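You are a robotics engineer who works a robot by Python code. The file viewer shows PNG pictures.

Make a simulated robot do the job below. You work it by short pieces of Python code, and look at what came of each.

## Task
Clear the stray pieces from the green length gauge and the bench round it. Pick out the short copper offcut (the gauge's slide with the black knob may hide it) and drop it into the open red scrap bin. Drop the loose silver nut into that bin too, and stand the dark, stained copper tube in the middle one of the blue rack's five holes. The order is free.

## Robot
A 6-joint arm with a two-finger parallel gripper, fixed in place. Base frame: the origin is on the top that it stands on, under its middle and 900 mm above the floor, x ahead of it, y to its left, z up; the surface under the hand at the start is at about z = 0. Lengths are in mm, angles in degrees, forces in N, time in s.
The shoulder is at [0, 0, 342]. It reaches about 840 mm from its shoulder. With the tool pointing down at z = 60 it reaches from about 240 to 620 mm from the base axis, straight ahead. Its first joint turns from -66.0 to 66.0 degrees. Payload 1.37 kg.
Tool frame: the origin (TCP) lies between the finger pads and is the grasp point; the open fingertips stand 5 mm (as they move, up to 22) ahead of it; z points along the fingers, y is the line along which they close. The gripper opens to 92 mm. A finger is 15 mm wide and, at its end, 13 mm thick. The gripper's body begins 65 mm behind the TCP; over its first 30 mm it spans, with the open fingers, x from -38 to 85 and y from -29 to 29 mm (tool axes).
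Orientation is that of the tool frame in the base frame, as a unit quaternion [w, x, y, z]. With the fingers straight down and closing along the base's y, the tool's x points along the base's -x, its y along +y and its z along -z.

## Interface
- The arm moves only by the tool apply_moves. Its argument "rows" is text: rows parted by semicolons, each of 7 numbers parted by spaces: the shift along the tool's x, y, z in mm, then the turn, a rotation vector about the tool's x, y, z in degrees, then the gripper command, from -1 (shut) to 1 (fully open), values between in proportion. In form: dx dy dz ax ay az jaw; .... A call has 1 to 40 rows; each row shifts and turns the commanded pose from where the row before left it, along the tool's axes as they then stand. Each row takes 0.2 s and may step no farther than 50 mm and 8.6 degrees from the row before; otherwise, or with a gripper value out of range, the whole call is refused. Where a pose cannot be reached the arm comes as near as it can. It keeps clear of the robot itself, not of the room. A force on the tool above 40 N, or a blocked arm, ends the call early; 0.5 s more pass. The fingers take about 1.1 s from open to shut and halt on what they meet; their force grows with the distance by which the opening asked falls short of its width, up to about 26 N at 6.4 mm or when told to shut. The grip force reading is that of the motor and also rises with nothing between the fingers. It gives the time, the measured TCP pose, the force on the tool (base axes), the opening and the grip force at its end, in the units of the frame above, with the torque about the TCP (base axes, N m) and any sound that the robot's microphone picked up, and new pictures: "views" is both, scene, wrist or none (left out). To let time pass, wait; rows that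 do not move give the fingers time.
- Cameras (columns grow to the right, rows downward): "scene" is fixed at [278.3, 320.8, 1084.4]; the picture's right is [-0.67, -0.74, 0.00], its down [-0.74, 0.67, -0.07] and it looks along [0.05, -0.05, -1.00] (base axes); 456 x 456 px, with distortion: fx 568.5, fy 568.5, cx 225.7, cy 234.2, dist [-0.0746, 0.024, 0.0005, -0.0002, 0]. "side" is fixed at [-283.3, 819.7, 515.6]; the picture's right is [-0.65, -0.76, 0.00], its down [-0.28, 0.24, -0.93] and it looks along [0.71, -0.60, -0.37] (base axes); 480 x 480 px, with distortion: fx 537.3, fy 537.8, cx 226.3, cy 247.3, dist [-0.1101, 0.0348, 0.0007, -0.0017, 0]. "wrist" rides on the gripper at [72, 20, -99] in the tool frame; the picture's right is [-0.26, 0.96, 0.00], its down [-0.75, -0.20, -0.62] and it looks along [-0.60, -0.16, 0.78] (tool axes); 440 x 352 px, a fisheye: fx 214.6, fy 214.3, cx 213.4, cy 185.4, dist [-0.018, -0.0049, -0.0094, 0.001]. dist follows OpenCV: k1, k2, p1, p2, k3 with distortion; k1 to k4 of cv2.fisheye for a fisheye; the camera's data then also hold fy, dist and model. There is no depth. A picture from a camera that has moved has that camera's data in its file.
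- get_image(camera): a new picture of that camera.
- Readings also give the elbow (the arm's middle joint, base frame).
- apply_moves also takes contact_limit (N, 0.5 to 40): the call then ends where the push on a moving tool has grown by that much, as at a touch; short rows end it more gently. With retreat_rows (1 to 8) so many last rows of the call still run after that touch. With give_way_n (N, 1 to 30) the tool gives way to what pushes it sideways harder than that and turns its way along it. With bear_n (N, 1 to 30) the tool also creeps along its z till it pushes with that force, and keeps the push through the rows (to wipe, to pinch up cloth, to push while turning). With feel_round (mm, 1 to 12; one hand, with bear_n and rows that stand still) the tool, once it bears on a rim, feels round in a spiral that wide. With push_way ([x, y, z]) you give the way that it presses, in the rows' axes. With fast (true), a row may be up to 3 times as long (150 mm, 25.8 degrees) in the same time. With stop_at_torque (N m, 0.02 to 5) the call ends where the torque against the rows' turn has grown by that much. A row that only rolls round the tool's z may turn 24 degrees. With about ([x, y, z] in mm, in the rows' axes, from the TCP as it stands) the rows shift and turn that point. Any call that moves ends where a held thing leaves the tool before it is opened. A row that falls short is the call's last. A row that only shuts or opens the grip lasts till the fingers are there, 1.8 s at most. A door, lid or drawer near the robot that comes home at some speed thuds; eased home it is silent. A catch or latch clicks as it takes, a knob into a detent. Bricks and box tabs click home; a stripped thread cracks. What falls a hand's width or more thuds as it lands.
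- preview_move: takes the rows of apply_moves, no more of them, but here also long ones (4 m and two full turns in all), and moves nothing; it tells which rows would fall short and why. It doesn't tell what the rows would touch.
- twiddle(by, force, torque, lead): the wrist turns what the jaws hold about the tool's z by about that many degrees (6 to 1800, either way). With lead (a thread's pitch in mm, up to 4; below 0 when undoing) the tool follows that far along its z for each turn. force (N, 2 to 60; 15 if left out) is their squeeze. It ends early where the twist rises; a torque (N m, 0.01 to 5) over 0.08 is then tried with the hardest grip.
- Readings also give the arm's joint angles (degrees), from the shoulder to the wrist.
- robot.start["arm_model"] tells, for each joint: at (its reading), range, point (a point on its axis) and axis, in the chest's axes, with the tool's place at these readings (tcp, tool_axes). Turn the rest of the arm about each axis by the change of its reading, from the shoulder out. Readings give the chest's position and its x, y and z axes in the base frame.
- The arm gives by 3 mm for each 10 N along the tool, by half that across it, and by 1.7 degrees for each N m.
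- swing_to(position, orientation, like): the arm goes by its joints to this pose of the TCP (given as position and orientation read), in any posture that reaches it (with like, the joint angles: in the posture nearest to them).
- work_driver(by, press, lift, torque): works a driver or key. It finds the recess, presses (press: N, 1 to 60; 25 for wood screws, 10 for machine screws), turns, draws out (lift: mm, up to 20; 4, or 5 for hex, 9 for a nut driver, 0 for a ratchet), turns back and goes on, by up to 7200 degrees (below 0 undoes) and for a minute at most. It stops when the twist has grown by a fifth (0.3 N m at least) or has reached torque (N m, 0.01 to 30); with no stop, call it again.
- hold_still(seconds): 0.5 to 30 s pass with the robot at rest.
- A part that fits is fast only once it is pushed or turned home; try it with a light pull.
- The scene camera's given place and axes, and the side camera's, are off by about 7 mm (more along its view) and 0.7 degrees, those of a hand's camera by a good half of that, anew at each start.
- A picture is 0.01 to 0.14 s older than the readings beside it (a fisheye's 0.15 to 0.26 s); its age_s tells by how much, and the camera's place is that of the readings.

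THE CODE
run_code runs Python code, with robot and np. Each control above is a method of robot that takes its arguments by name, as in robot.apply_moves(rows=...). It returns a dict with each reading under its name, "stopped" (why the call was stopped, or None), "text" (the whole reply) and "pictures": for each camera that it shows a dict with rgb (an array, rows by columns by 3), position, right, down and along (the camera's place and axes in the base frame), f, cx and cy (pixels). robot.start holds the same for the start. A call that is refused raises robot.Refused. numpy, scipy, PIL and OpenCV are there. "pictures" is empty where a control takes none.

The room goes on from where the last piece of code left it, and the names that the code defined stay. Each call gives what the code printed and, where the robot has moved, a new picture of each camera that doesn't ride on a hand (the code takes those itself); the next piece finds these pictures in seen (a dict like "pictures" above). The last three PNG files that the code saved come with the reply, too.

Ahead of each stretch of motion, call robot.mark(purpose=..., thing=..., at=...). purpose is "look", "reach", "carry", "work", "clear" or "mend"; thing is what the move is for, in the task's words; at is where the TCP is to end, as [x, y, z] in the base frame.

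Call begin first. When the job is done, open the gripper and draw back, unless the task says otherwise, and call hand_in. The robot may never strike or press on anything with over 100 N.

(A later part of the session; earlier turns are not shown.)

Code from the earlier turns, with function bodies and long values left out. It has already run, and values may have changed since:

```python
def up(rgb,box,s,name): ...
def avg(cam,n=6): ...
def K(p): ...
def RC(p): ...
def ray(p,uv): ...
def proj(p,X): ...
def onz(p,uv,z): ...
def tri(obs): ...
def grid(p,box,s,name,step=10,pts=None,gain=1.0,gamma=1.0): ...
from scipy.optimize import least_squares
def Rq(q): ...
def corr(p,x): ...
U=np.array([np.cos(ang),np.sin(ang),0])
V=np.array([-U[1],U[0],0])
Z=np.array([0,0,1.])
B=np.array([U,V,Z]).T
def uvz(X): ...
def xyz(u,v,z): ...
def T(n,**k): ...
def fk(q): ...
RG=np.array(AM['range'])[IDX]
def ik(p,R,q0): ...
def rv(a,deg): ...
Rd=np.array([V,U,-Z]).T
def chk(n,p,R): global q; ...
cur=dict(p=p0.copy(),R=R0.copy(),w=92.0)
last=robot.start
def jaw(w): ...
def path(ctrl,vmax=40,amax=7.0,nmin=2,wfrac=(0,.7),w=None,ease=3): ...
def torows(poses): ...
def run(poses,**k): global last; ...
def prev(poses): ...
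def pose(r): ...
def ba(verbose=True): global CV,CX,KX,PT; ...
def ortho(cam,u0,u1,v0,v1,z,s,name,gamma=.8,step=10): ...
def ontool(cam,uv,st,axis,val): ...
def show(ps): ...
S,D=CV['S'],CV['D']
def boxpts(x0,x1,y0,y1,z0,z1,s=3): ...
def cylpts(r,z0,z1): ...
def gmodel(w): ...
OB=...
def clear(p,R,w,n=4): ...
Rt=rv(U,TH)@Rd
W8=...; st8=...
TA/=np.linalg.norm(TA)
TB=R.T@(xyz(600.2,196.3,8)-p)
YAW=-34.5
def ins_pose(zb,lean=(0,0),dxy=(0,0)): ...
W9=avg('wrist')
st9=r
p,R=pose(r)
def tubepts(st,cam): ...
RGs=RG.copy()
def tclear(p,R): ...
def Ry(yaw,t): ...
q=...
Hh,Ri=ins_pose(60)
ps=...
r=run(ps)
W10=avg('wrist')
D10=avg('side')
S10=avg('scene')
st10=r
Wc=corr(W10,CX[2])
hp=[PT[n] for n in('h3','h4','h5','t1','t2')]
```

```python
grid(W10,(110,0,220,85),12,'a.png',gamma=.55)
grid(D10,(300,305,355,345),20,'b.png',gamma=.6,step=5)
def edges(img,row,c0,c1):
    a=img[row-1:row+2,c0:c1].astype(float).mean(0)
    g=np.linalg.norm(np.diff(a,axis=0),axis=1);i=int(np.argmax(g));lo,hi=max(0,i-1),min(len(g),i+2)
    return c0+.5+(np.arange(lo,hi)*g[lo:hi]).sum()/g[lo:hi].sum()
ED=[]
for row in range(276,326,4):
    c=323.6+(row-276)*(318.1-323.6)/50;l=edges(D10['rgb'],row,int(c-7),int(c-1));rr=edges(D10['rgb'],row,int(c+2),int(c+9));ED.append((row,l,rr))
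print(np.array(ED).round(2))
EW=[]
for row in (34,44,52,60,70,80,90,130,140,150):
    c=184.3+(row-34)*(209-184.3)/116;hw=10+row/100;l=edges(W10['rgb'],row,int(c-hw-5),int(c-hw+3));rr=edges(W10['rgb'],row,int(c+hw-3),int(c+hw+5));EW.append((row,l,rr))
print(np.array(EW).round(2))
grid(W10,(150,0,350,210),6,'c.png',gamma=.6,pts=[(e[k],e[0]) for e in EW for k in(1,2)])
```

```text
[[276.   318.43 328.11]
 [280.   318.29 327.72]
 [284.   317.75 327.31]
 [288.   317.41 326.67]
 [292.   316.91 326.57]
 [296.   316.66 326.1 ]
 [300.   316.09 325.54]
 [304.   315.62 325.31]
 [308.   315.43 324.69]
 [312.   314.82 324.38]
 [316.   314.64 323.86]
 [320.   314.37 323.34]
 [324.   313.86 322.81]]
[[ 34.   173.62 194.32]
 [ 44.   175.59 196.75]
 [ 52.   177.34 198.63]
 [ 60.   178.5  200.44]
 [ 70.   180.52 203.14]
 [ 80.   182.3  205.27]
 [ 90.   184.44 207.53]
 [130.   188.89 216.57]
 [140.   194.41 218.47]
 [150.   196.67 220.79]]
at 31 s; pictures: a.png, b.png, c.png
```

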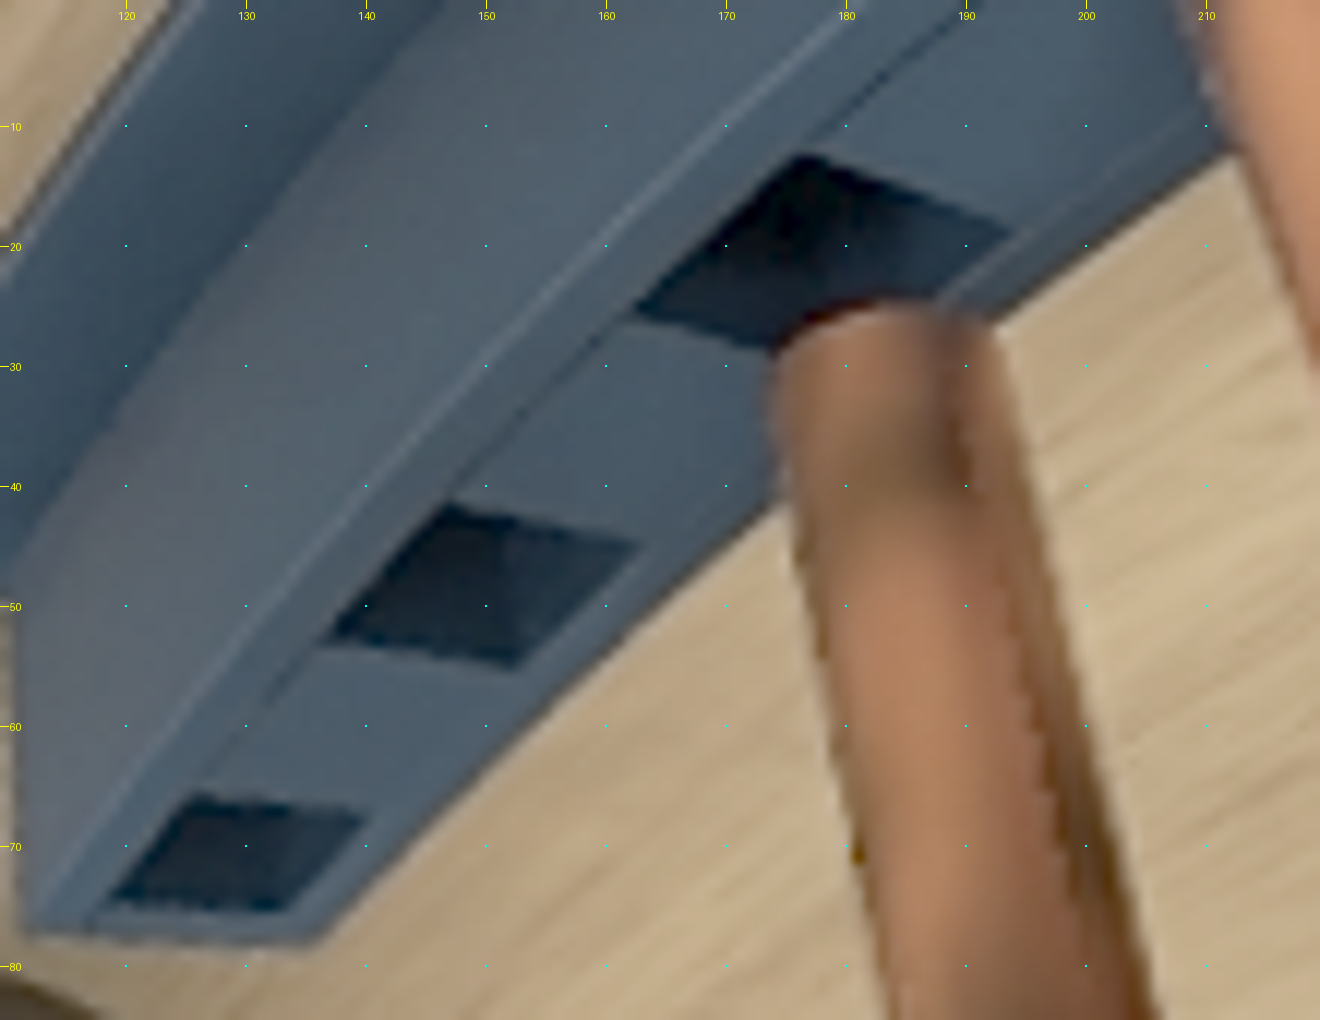

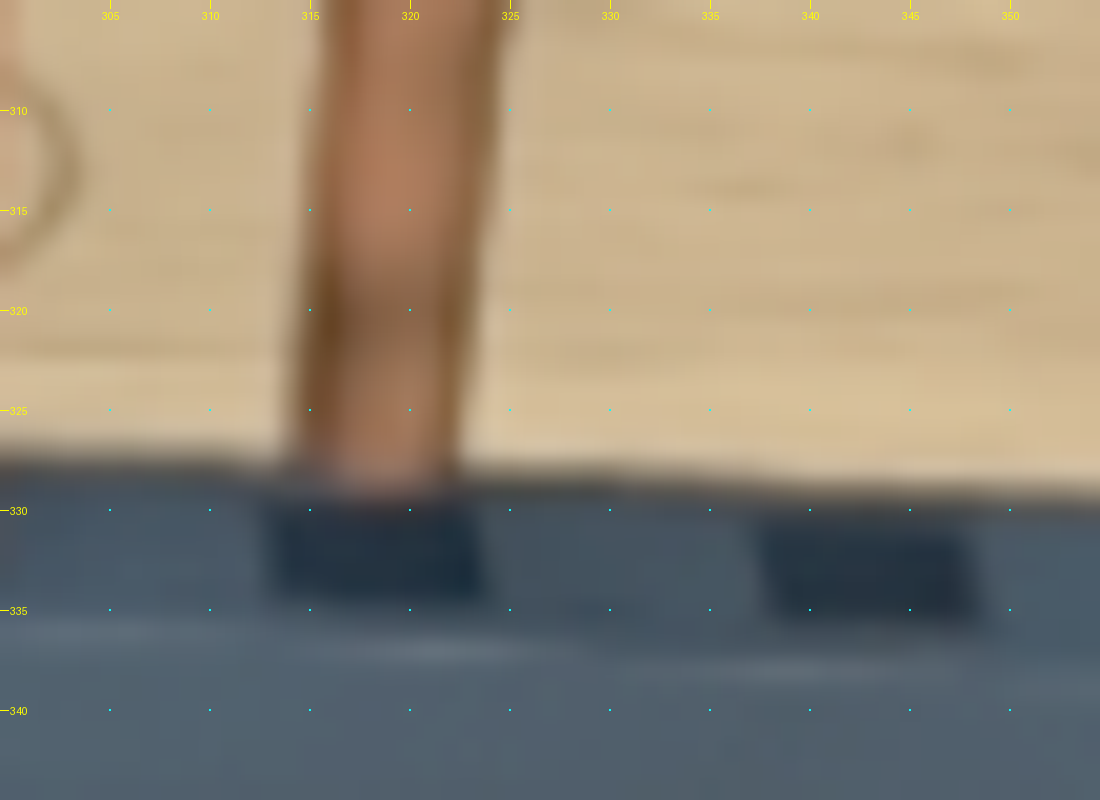

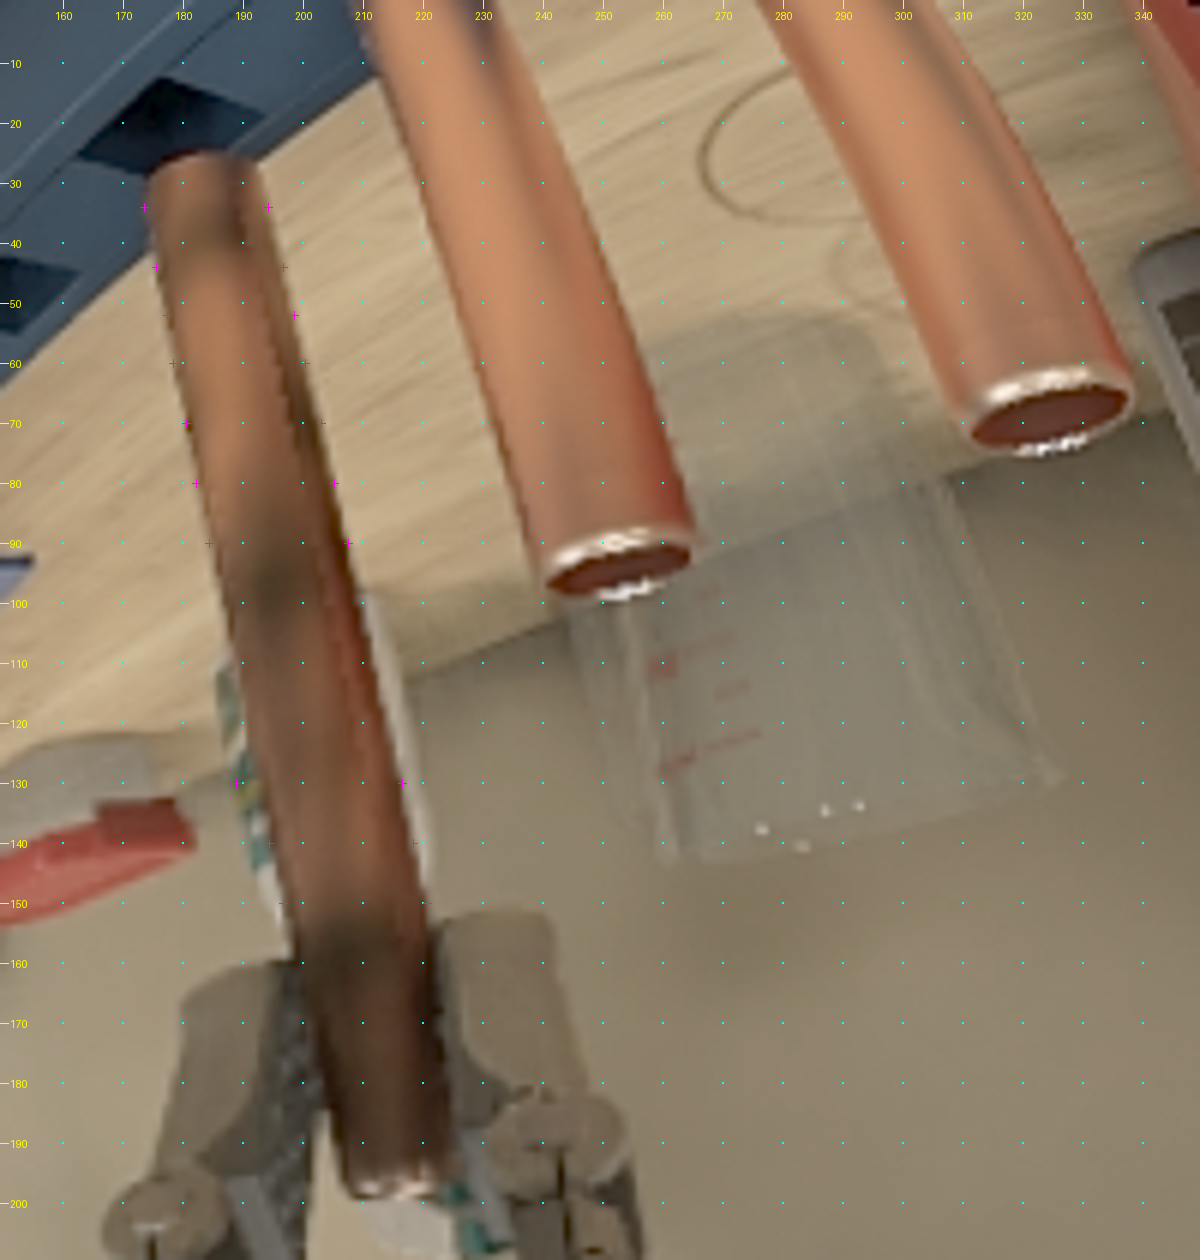

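```python
hc=[('h3',1,1,(176.3,11.8)),('h3',1,-1,(194.3,18.8)),('h3',-1,1,(161.6,25.5)),('h4',1,1,(146.6,41)),('h4',1,-1,(163,45)),('h4',-1,1,(136.2,53)),('h4',-1,-1,(152.5,55.5)),('h5',1,1,(125.8,65.5)),('h5',1,-1,(140.3,67.3)),('h5',-1,1,(118,75)),('h5',-1,-1,(133,75.5))]
HZ=49.8;HC={n:np.r_[PT[n][:2],HZ] for n in('h3','h4','h5')}
p,R=pose(st10);b0=p+R@TB;print('model',uvz(b0),uvz(b0-132*R@TA))
def res(x,verbose=False):
    cam=corr(W10,CX[2]+x[:6]);hs=x[6];b=x[7:10];t=x[10:13];L=np.linalg.norm(t-b);a=(t-b)/L;r=[]
    r.append(x[:6]/[2.5,2.5,2.5,.6,.6,.6])
    r.append(((proj(cam,[HC[n]+hs*(su*U+sv*V) for n,su,sv,_ in hc])-np.array([h[3] for h in hc]))/.4).ravel())
    r.append(((proj(cam,[PT['t2'],PT['t1']])-np.array([(252.5,94.2),(324.3,68.6)]))/.7).ravel())
    for c,E,sg in((cam,[e for e in EW if e[0]!=130],.25),(D,ED,.5)):
        for row,l,rr in E:
            ds=[]
            for col in(l,rr):
                n=np.cross(ray(c,(col,row)),a);n/=np.linalg.norm(n);ds.append((b-c['position'])@n)
            r.append([(ds[0]+ds[1])/2/sg])
            if verbose: print(round(abs(ds[0]-ds[1]),2),end=' ')
    for uv in[(184,24.7),(178,26.3),(189.5,25.3)]:
        d=ray(cam,uv);X=cam['position']+d*((b-cam['position'])@a)/(d@a);r.append([(np.linalg.norm(X-b)-7.9)/.6])
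    r.append((proj(S,t)[0]-(308.5,247))/.25);r.append((proj(D,t)[0]-(326.3,255))/.6);r.append((proj(cam,t)[0]-(216.5,197))/1.2)
    r.append([(proj(D,b)[0][1]-327.2)/.5,(L-132)/1.5])
    return np.concatenate(r)
s=least_squares(res,np.r_[np.zeros(6),9.4,b0,b0-132*R@TA]);x=s.x;res(x,True)
print();print(x[:7].round(2),s.cost,'bottom',uvz(x[7:10]),'top',uvz(x[10:13]),'hole',uvz(HC['h3']))
print(np.sqrt(np.diag(np.linalg.inv(s.jac.T@s.jac))).round(2));print(s.fun.round(1))
fitb,fitt=x[7:10],x[10:13]
```

```text
model [278.8 -24.3  59.4] [278.4 -24.4 191.4]
15.63 15.55 15.35 15.56 15.74 15.73 15.59 15.59 15.58 15.56 15.2 15.46 15.02 15.72 15.42 15.49 15.94 15.29 15.82 15.32 14.96 14.96 
[ 2.13 -0.94  3.42  0.14  0.36  0.19  9.25] 13.840196339173442 bottom [280.1 -27.7  59. ] top [278.9 -26.  190.5] hole [279.8 -24.2  49.8]
[0.57 0.57 0.6  0.2  0.19 0.15 0.1  0.2  0.47 0.48 0.29 0.36 0.61]
[ 0.9 -0.4  1.4  0.2  0.6  0.3 -0.3  1.1 -0.6  0.2  0.3  0.2 -0.4  0.9  1.3 -0.2  0.  -0.8  0.4 -0.7 -1.5  0.5  1.2 -0.1 -0.  -0.5 -0.4  0.6  0.7 -0.7 -0.4
  0.6 -0.3 -0.1  0.3 -0.3  0.3 -0.1  0.1  0.1  0.6 -0.2 -0.5 -0.3  0.1 -0.2 -0.3  0.2  0.1  0.1  0.3  0.2  0.2  0.6 -0.5 -0.3 -0.5  1.1  0.1 -1.8 -0.1  1.4
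 -0.4 -1.9 -0.3]
at 31 s; pictures: none, as the robot has not moved
```

```python
dR=rv(U,.7)@rv(V,.6)
bcmd=cur['p']+cur['R']@TB
Rn2=dR@cur['R'];bn=bcmd+xyz(-.2,3.3,-6)
r=run(path([(bn-Rn2@TB,Rn2)],vmax=5,ease=0))
W11=avg('wrist');D11=avg('side');S11=avg('scene');st11=r
p,R=pose(r);print('model',uvz(p+R@TB),uvz(p+R@(TB-132*TA)))
grid(W11,(110,0,220,85),12,'a.png',gamma=.55)
grid(D11,(300,305,355,345),20,'b.png',gamma=.6,step=5)
grid(S11,(265,225,330,275),16,'c.png',gamma=.7,step=5,pts=proj(S,[HC['h3'],HC['h3']+[0,0,135]]))
```

```text
2 rows; stopped: None | uvz [288.2 -10.2 175.9] err [-1.   0.   0.5] rot err [-0.17 -0.09 -0.08]
time_s: 31.5
position: [209.6, 198.1, 175.9]
orientation: [0.359, 0.56, 0.682, -0.304]
force: [0.0, 0.0, -1.0]
wrist_torque: [0.03, -0.01, -0.02]
grip_width: 15.9
grasp_force: 25.7
joint angles: [-63.1, 50.4, 0.0, 114.2, -32.7, 68.7, 169.3]
elbow: [137.5, 262.7, 545.4]
joints allow a turn about the tool's z of: [0.0, -340.0]
chest position: [0.2, -1.6, 342.3]
chest axes: [[1.0, 0.0, 0.0], [0.0, 1.0, 0.0], [0.0, 0.0, 1.0]]
model [278.8 -21.2  54.5] [280.  -22.4 186.5]
at 32 s; pictures: scene, side, a.png, b.png, c.png
```

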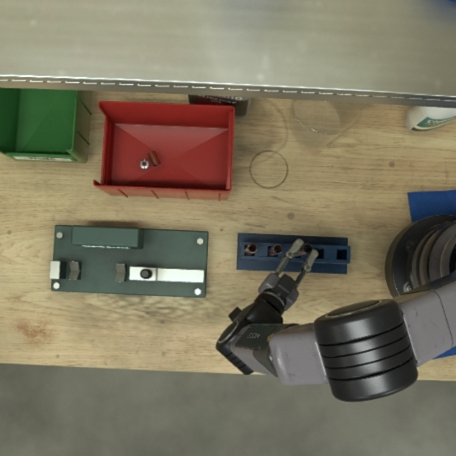

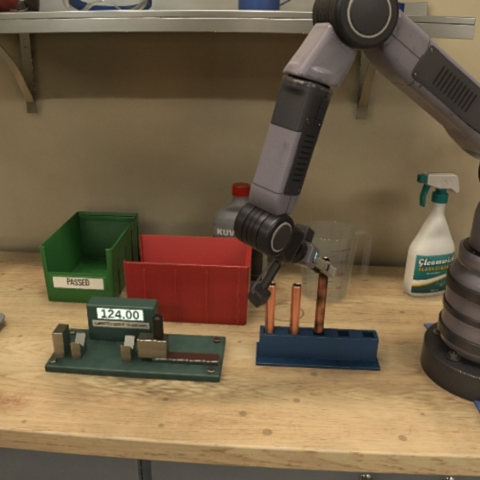

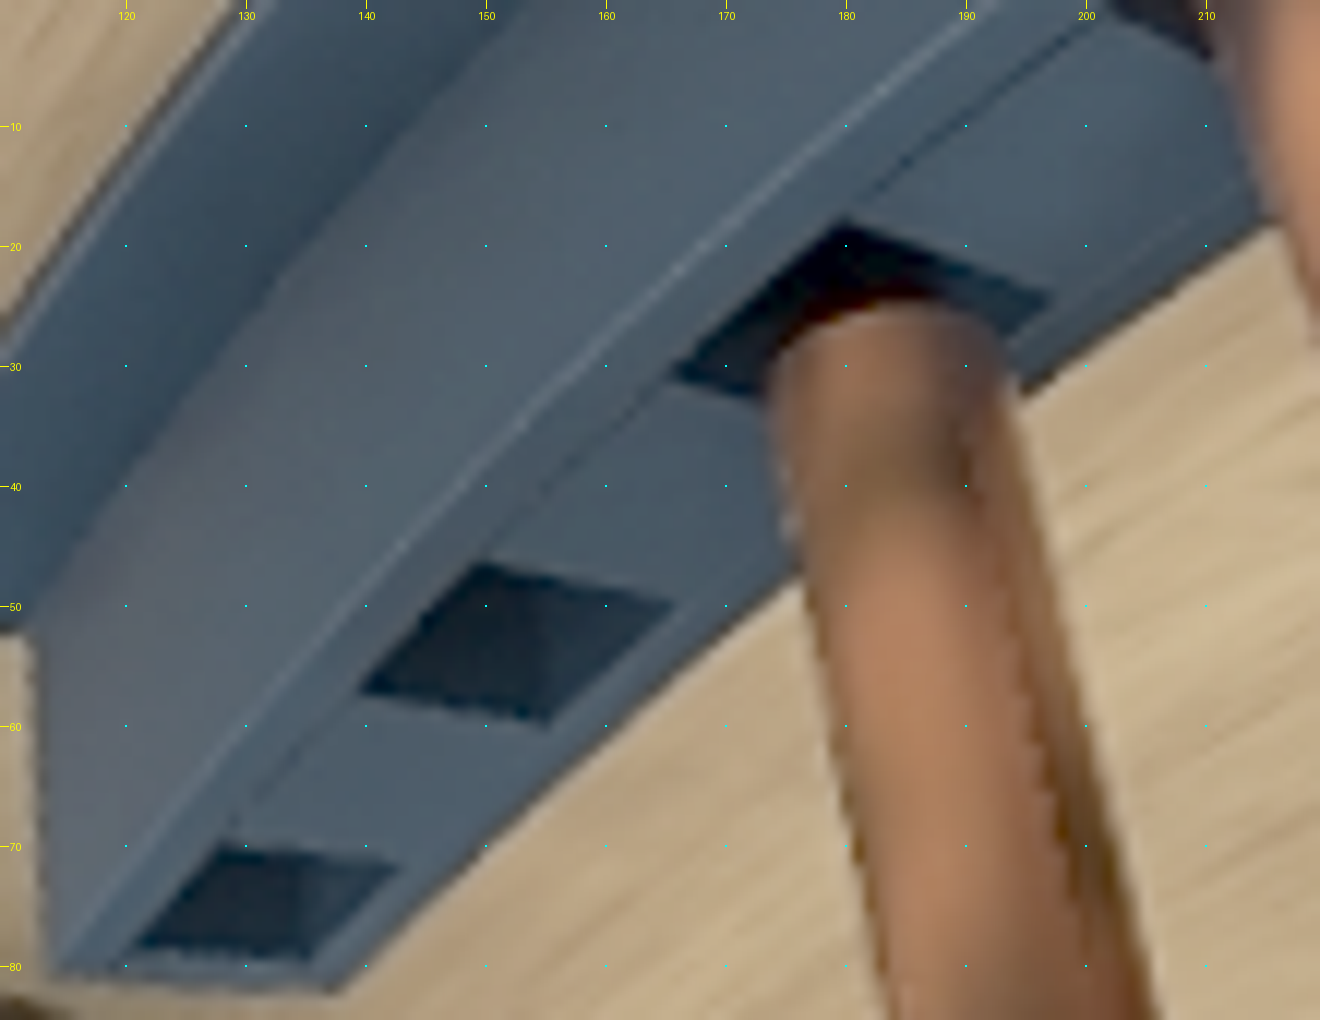

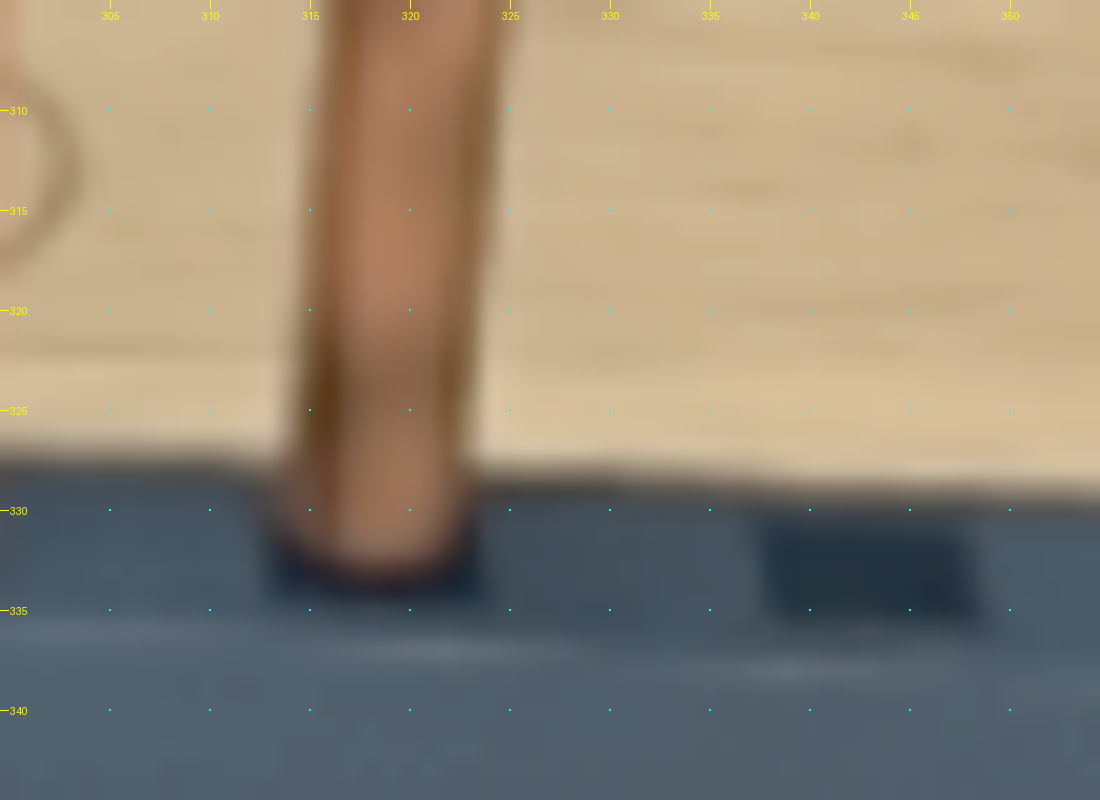

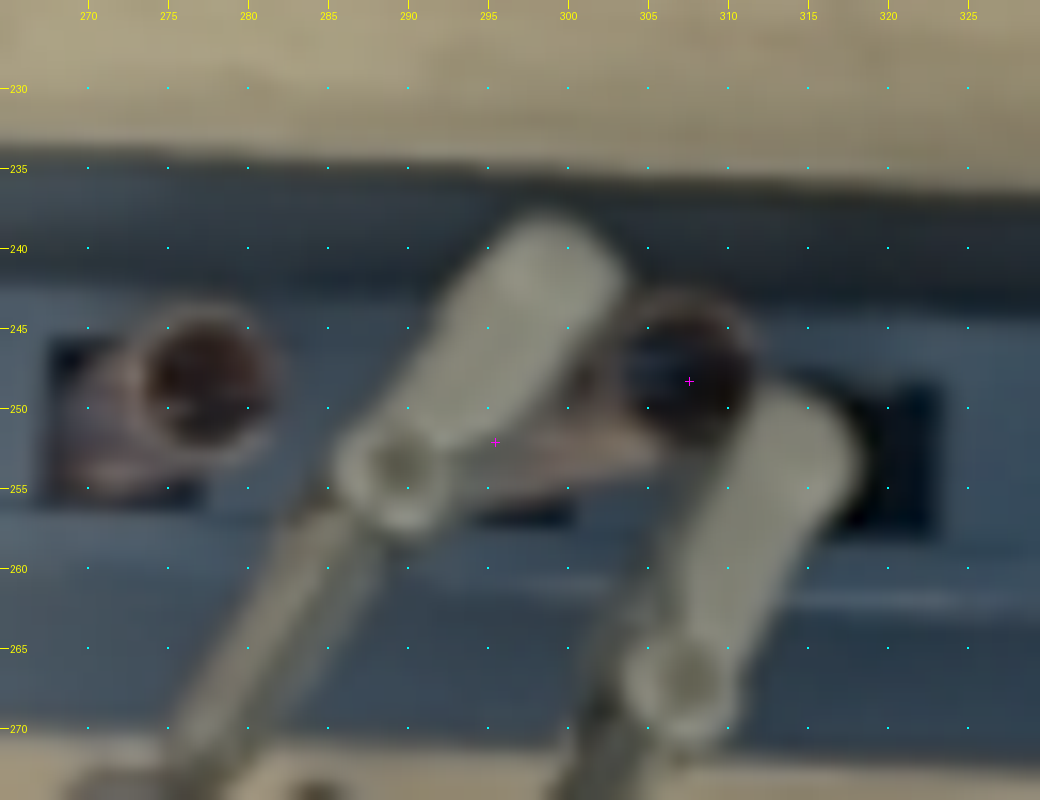

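```python
bcmd=cur['p']+cur['R']@TB
R3=rv(V,.5)@cur['R'];bn=bcmd+xyz(-.3,.2,-51)
ps=path([(bn-R3@TB,R3)],vmax=5,ease=2.5)
prev(ps)
r=run(ps,contact_limit=3)
W12=avg('wrist');D12=avg('side');S12=avg('scene');st12=r
p,R=pose(r);print('model',uvz(p+R@TB),uvz(p+R@(TB-132*TA)))
grid(W12,(60,0,380,260),4,'a.png',gamma=.7,step=20)
grid(D12,(255,255,365,375),9,'b.png',gamma=.7)
grid(S12,(240,225,330,290),13,'c.png',gamma=.7,step=5)
```

```text
every row is in reach
13 rows; stopped: stopped in row 13: the force on the tool changed by as much as was asked; the commanded pose now lies on the row's line, as far along as the tool got | uvz [290.8  -9.1 127.7] err [0.8 1.  3.3] rot err [-0.14 -0.28  0.06]
time_s: 34.6
position: [210.6, 200.7, 127.7]
orientation: [0.359, 0.558, 0.683, -0.306]
force: [0.1, -0.3, 1.7]
wrist_torque: [0.02, -0.01, -0.01]
grip_width: 15.9
grasp_force: 25.7
joint angles: [-63.1, 58.0, 0.0, 111.4, -33.6, 65.0, 171.8]
elbow: [144.5, 284.5, 506.4]
joints allow a turn about the tool's z of: [0.0, -340.0]
chest position: [0.2, -1.6, 342.3]
chest axes: [[1.0, 0.0, 0.0], [0.0, 1.0, 0.0], [0.0, 0.0, 1.0]]
stopped in row 13: the force on the tool changed by as much as was asked; the commanded pose now lies on the row's line, as far along as the tool got
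model [280.7 -20.    6.3] [282.6 -21.3 138.3]
at 35 s; pictures: scene, side, a.png, b.png, c.png
```

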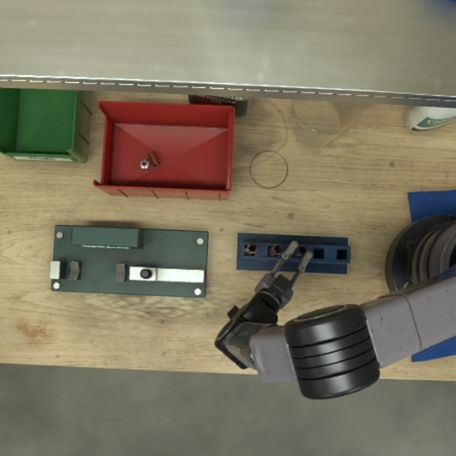

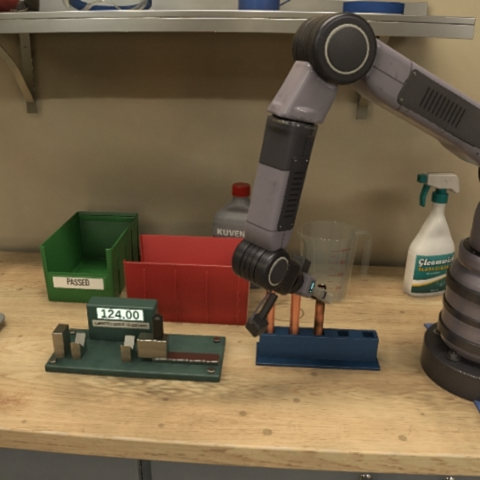

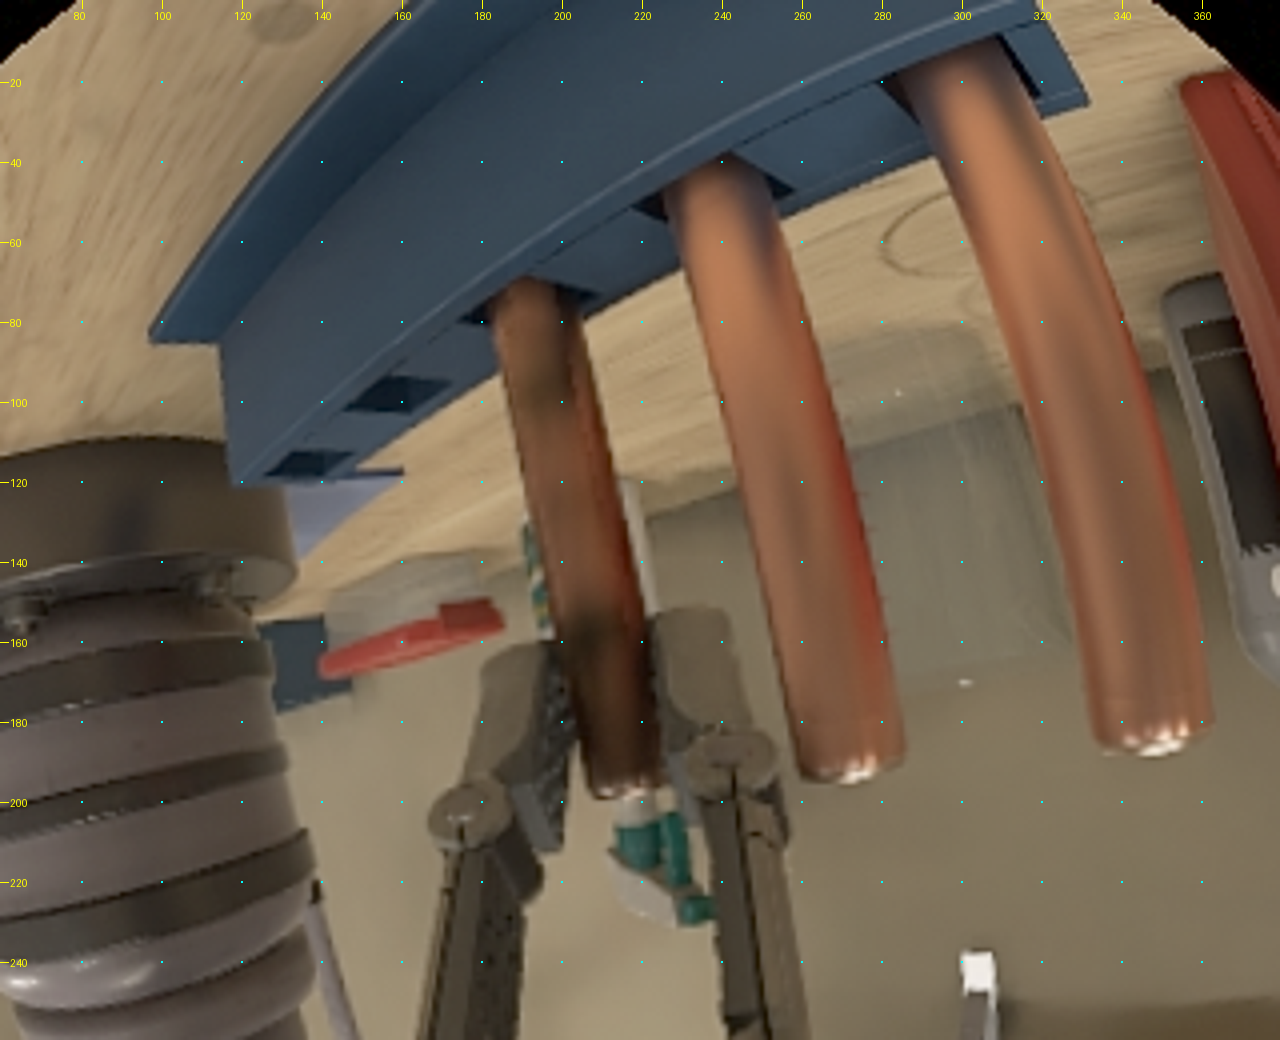

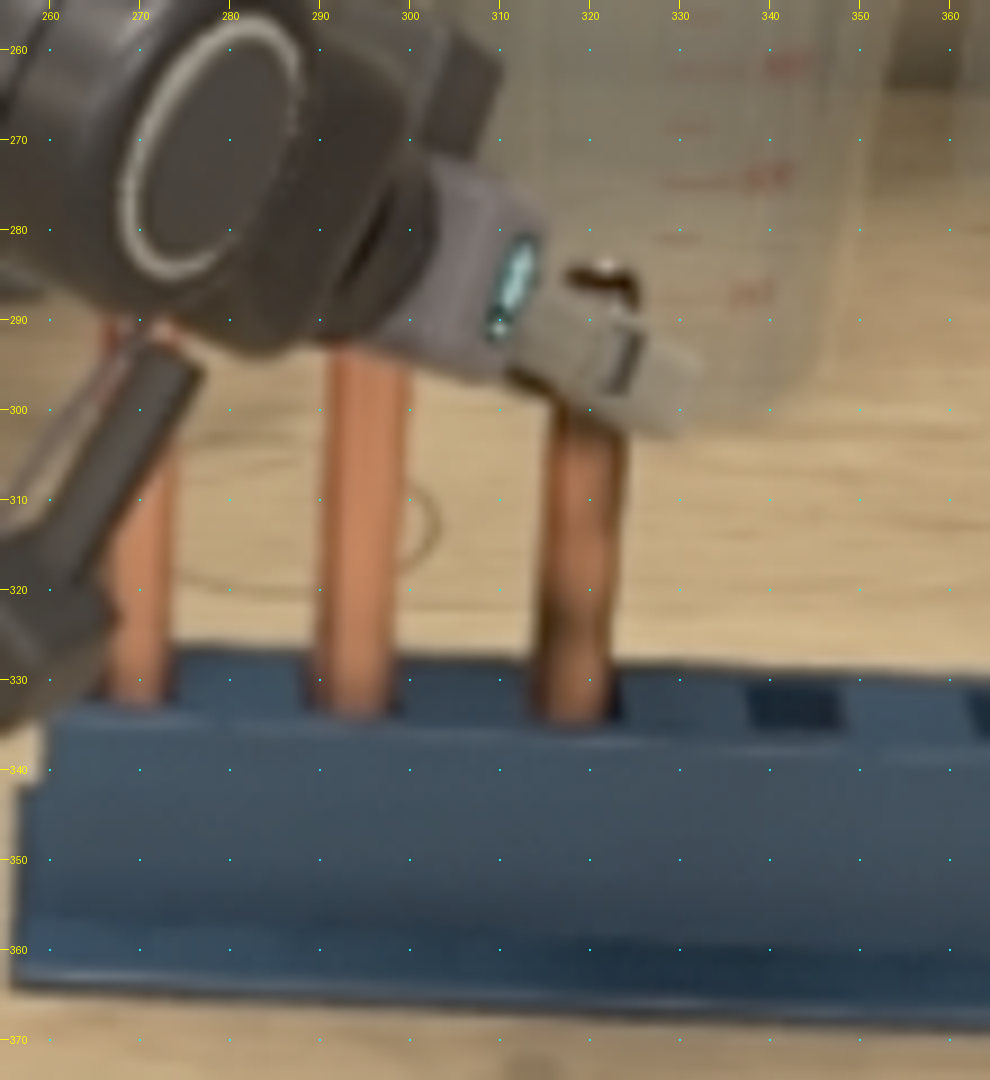

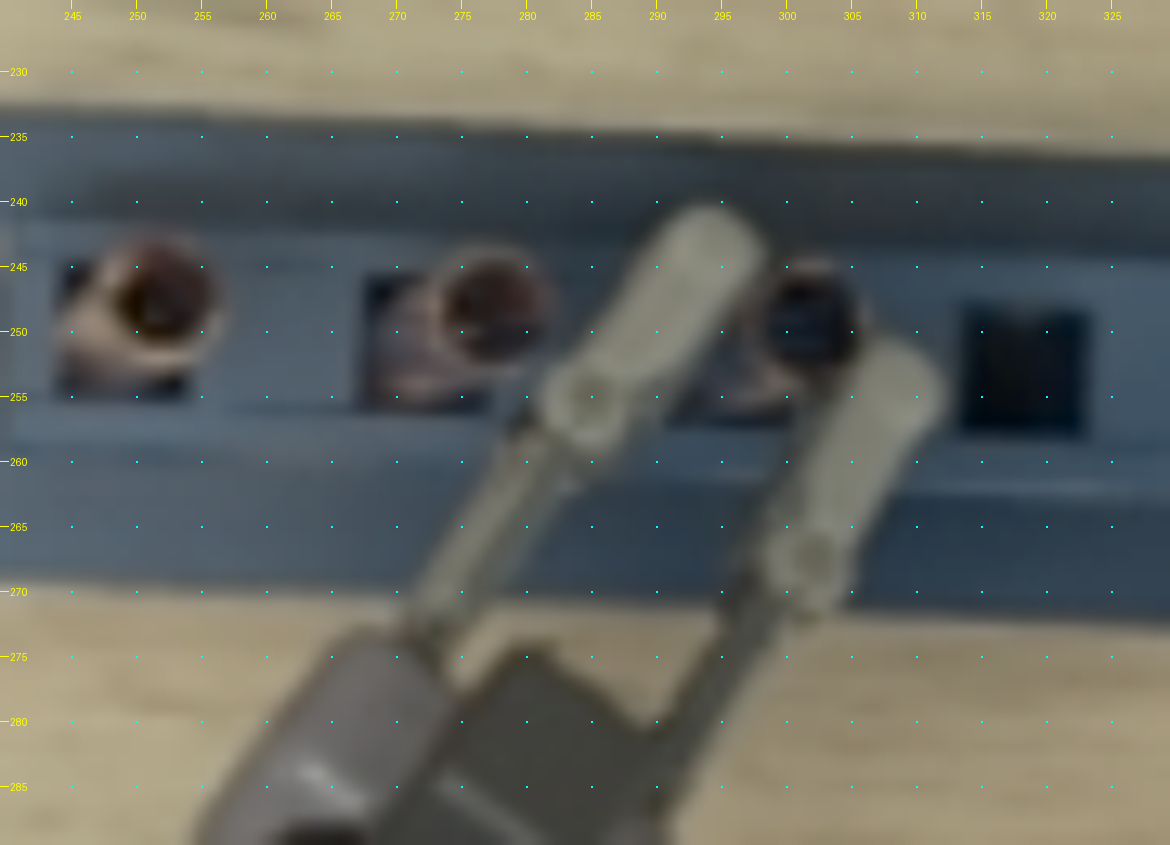

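```python
end=xyz(335,-4,250)
robot.mark(purpose='clear',thing='dark, stained copper tube',at=end.round(1).tolist())
r=run([(cur['p'],cur['R'],20.5)],views='wrist')
grid(r['pictures']['wrist'],(150,120,310,240),6,'a.png',gamma=.7,step=20)
if r['grip_width']>18.5 and not r['stopped']:
    ps=path([(cur['p']+xyz(0,1,45),cur['R']),(cur['p']+xyz(2,1,85),cur['R']),(end,rv(U,8)@cur['R'])],vmax=22,ease=3,w=92,wfrac=(.45,.9))
    ps+= [ps[-1]]
    show(ps);prev(ps)
    r=run(ps)
    S13=avg('scene');D13=avg('side')
    grid(S13,(30,85,370,380),4,'b.png',gamma=.8,step=40)
    grid(D13,(30,170,400,440),4,'c.png',gamma=.8,step=40)
```

```text
1 rows; stopped: None | uvz [290.4  -9.1 127.6] err [-0.4  0.  -0.1] rot err [0. 0. 0.]
time_s: 35.3
position: [210.3, 200.4, 127.6]
orientation: [0.359, 0.558, 0.683, -0.306]
force: [0.1, -0.3, -0.3]
mean force: [-0.39, 0.08, 0.27]
wrist_torque: [-0.03, 0.02, -0.02]
grip_width: 19.7
grasp_force: 0.0
joint angles: [-63.1, 58.0, 0.0, 111.6, -33.7, 64.8, 171.8]
elbow: [144.5, 284.5, 506.4]
joints allow a turn about the tool's z of: [0.0, -340.0]
chest position: [0.2, -1.6, 342.3]
chest axes: [[1.0, 0.0, 0.0], [0.0, 1.0, 0.0], [0.0, 0.0, 1.0]]
[290.8  -9.  131.5] 20 [-63.  57.   0. 111. -33.  66. 171.] 0.0 elbow [302.1  96.7 509.4]
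[290.8  -8.8 141.8] 20 [-63.  56.   0. 112. -33.  66. 171.] 0.0 elbow [297.6  95.4 518. ]
[290.9  -8.5 158.4] 20 [-63.  53.   0. 112. -33.  68. 170.] 0.0 elbow [289.9  93.1 531.7]
[291.2  -8.2 177.6] 20 [-63.  50.   0. 113. -32.  70. 168.] 0.0 elbow [280.4  90.2 546.9]
[292.4  -8.  196.8] 28 [-63.  48.   0. 113. -32.  72. 167.] 0.0 elbow [270.6  86.7 561.1]
[300.8  -7.3 213.9] 44 [-63.  45.   0. 112. -31.  74. 164.] 0.0 elbow [262.5  80.8 573. ]
[312.9  -6.1 228.7] 60 [-62.  43.   0. 109. -30.  76. 160.] 0.0 elbow [256.5  74.5 581.8]
[324.6  -5.  240.5] 76 [-61.  42.   0. 107. -29.  78. 156.] 0.0 elbow [252.7  69.2 587.4]
[332.1  -4.3 247.5] 92 [-60.  42.   0. 105. -28.  79. 154.] 0.0 elbow [250.9  66.1 590.1]
[335.  -4. 250.] 92 [-60.  41.   0. 104. -28.  79. 153.] 0.0 elbow [250.4  65.  590.9]
[335.  -4. 250.] 92 [-60.  41.   0. 104. -28.  79. 153.] 0.0 elbow [250.4  65.  590.9]
every row is in reach
11 rows; stopped: None | uvz [334.4  -5.  249.1] err [-0.6 -1.  -0.9] rot err [0.33 0.13 0.02]
time_s: 37.6
position: [238.3, 234.6, 249.1]
orientation: [0.294, 0.558, 0.715, -0.3]
force: [0.6, 0.0, 0.3]
wrist_torque: [-0.01, -0.01, -0.05]
grip_width: 92.1
grasp_force: 0.0
joint angles: [-59.8, 41.2, 0.0, 105.0, -27.6, 78.7, 152.7]
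elbow: [132.5, 223.6, 594.0]
joints allow a turn about the tool's z of: [20.0, -320.0]
chest position: [0.2, -1.6, 342.3]
chest axes: [[1.0, 0.0, 0.0], [0.0, 1.0, 0.0], [0.0, 0.0, 1.0]]
at 38 s; pictures: scene, side, a.png, b.png, c.png
```

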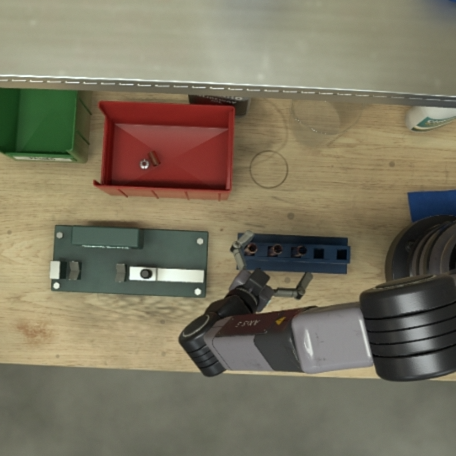

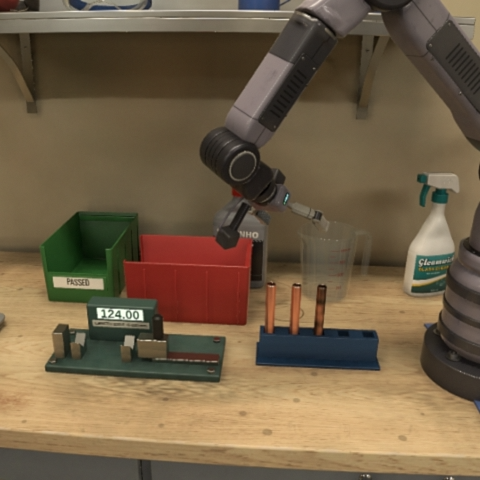

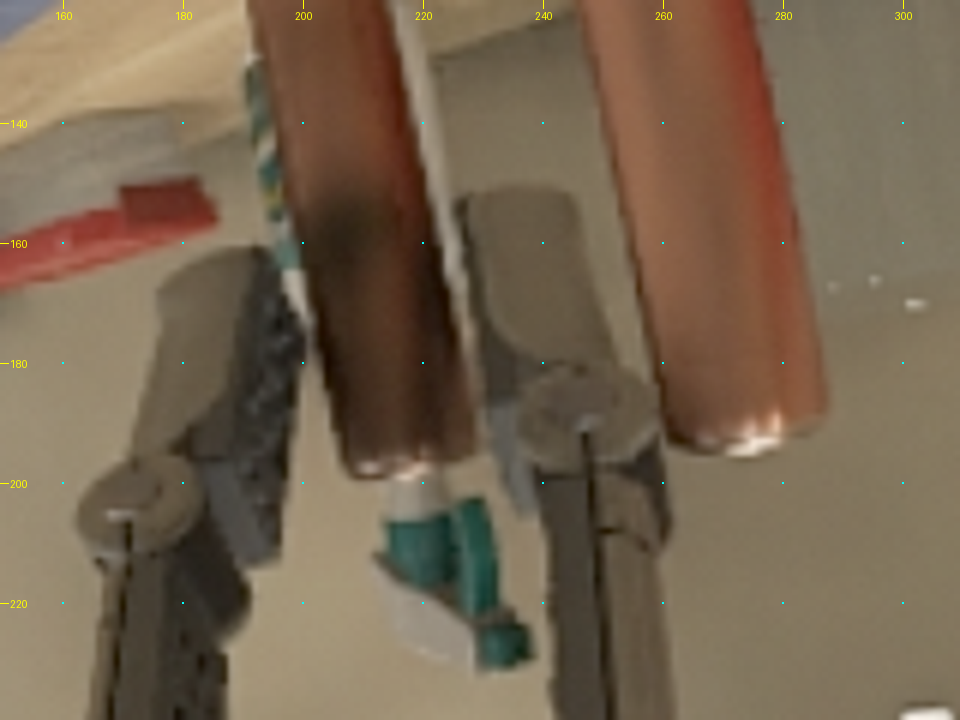

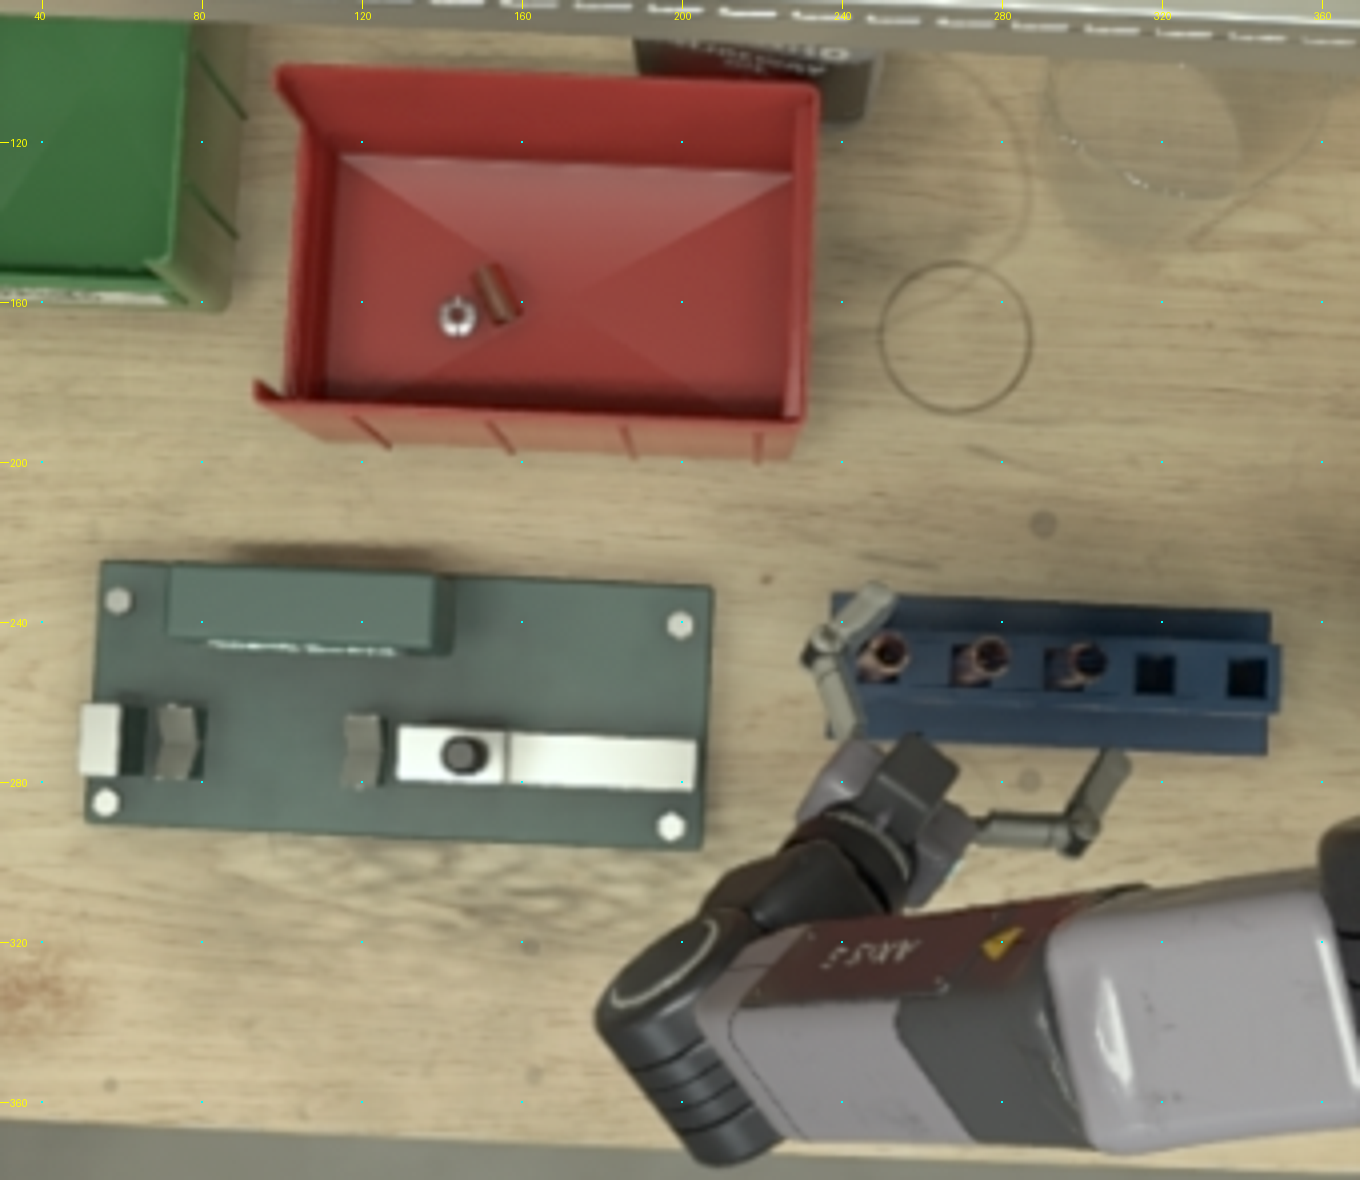

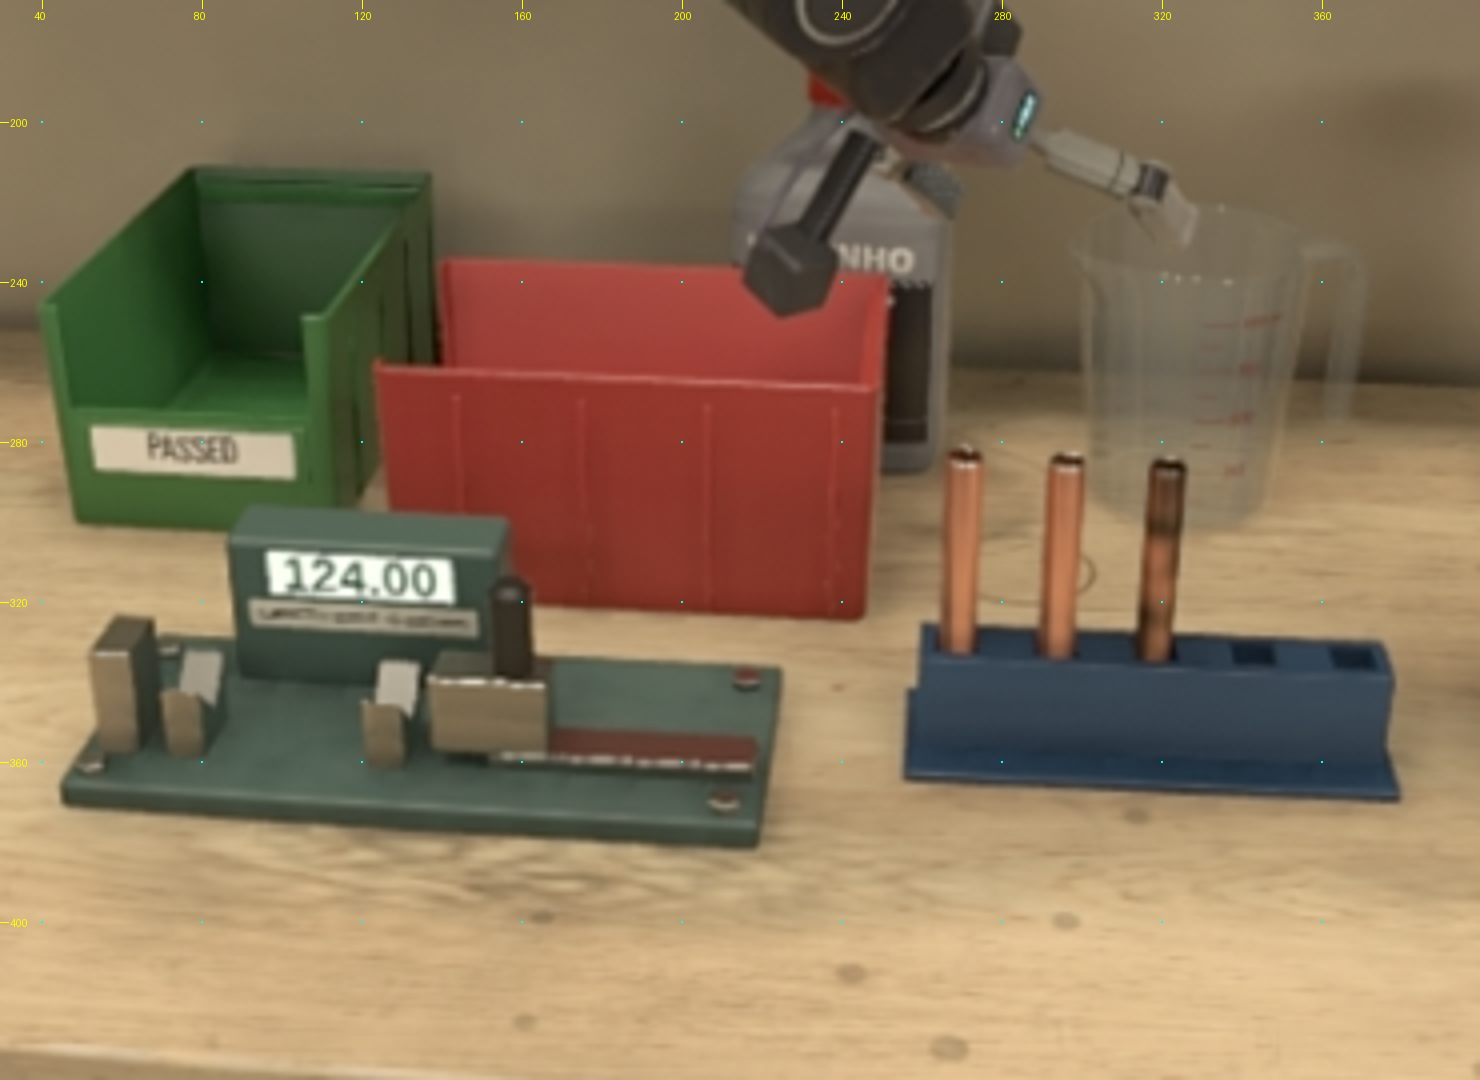

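Request:
hand_in()

```text
Handed in.
```

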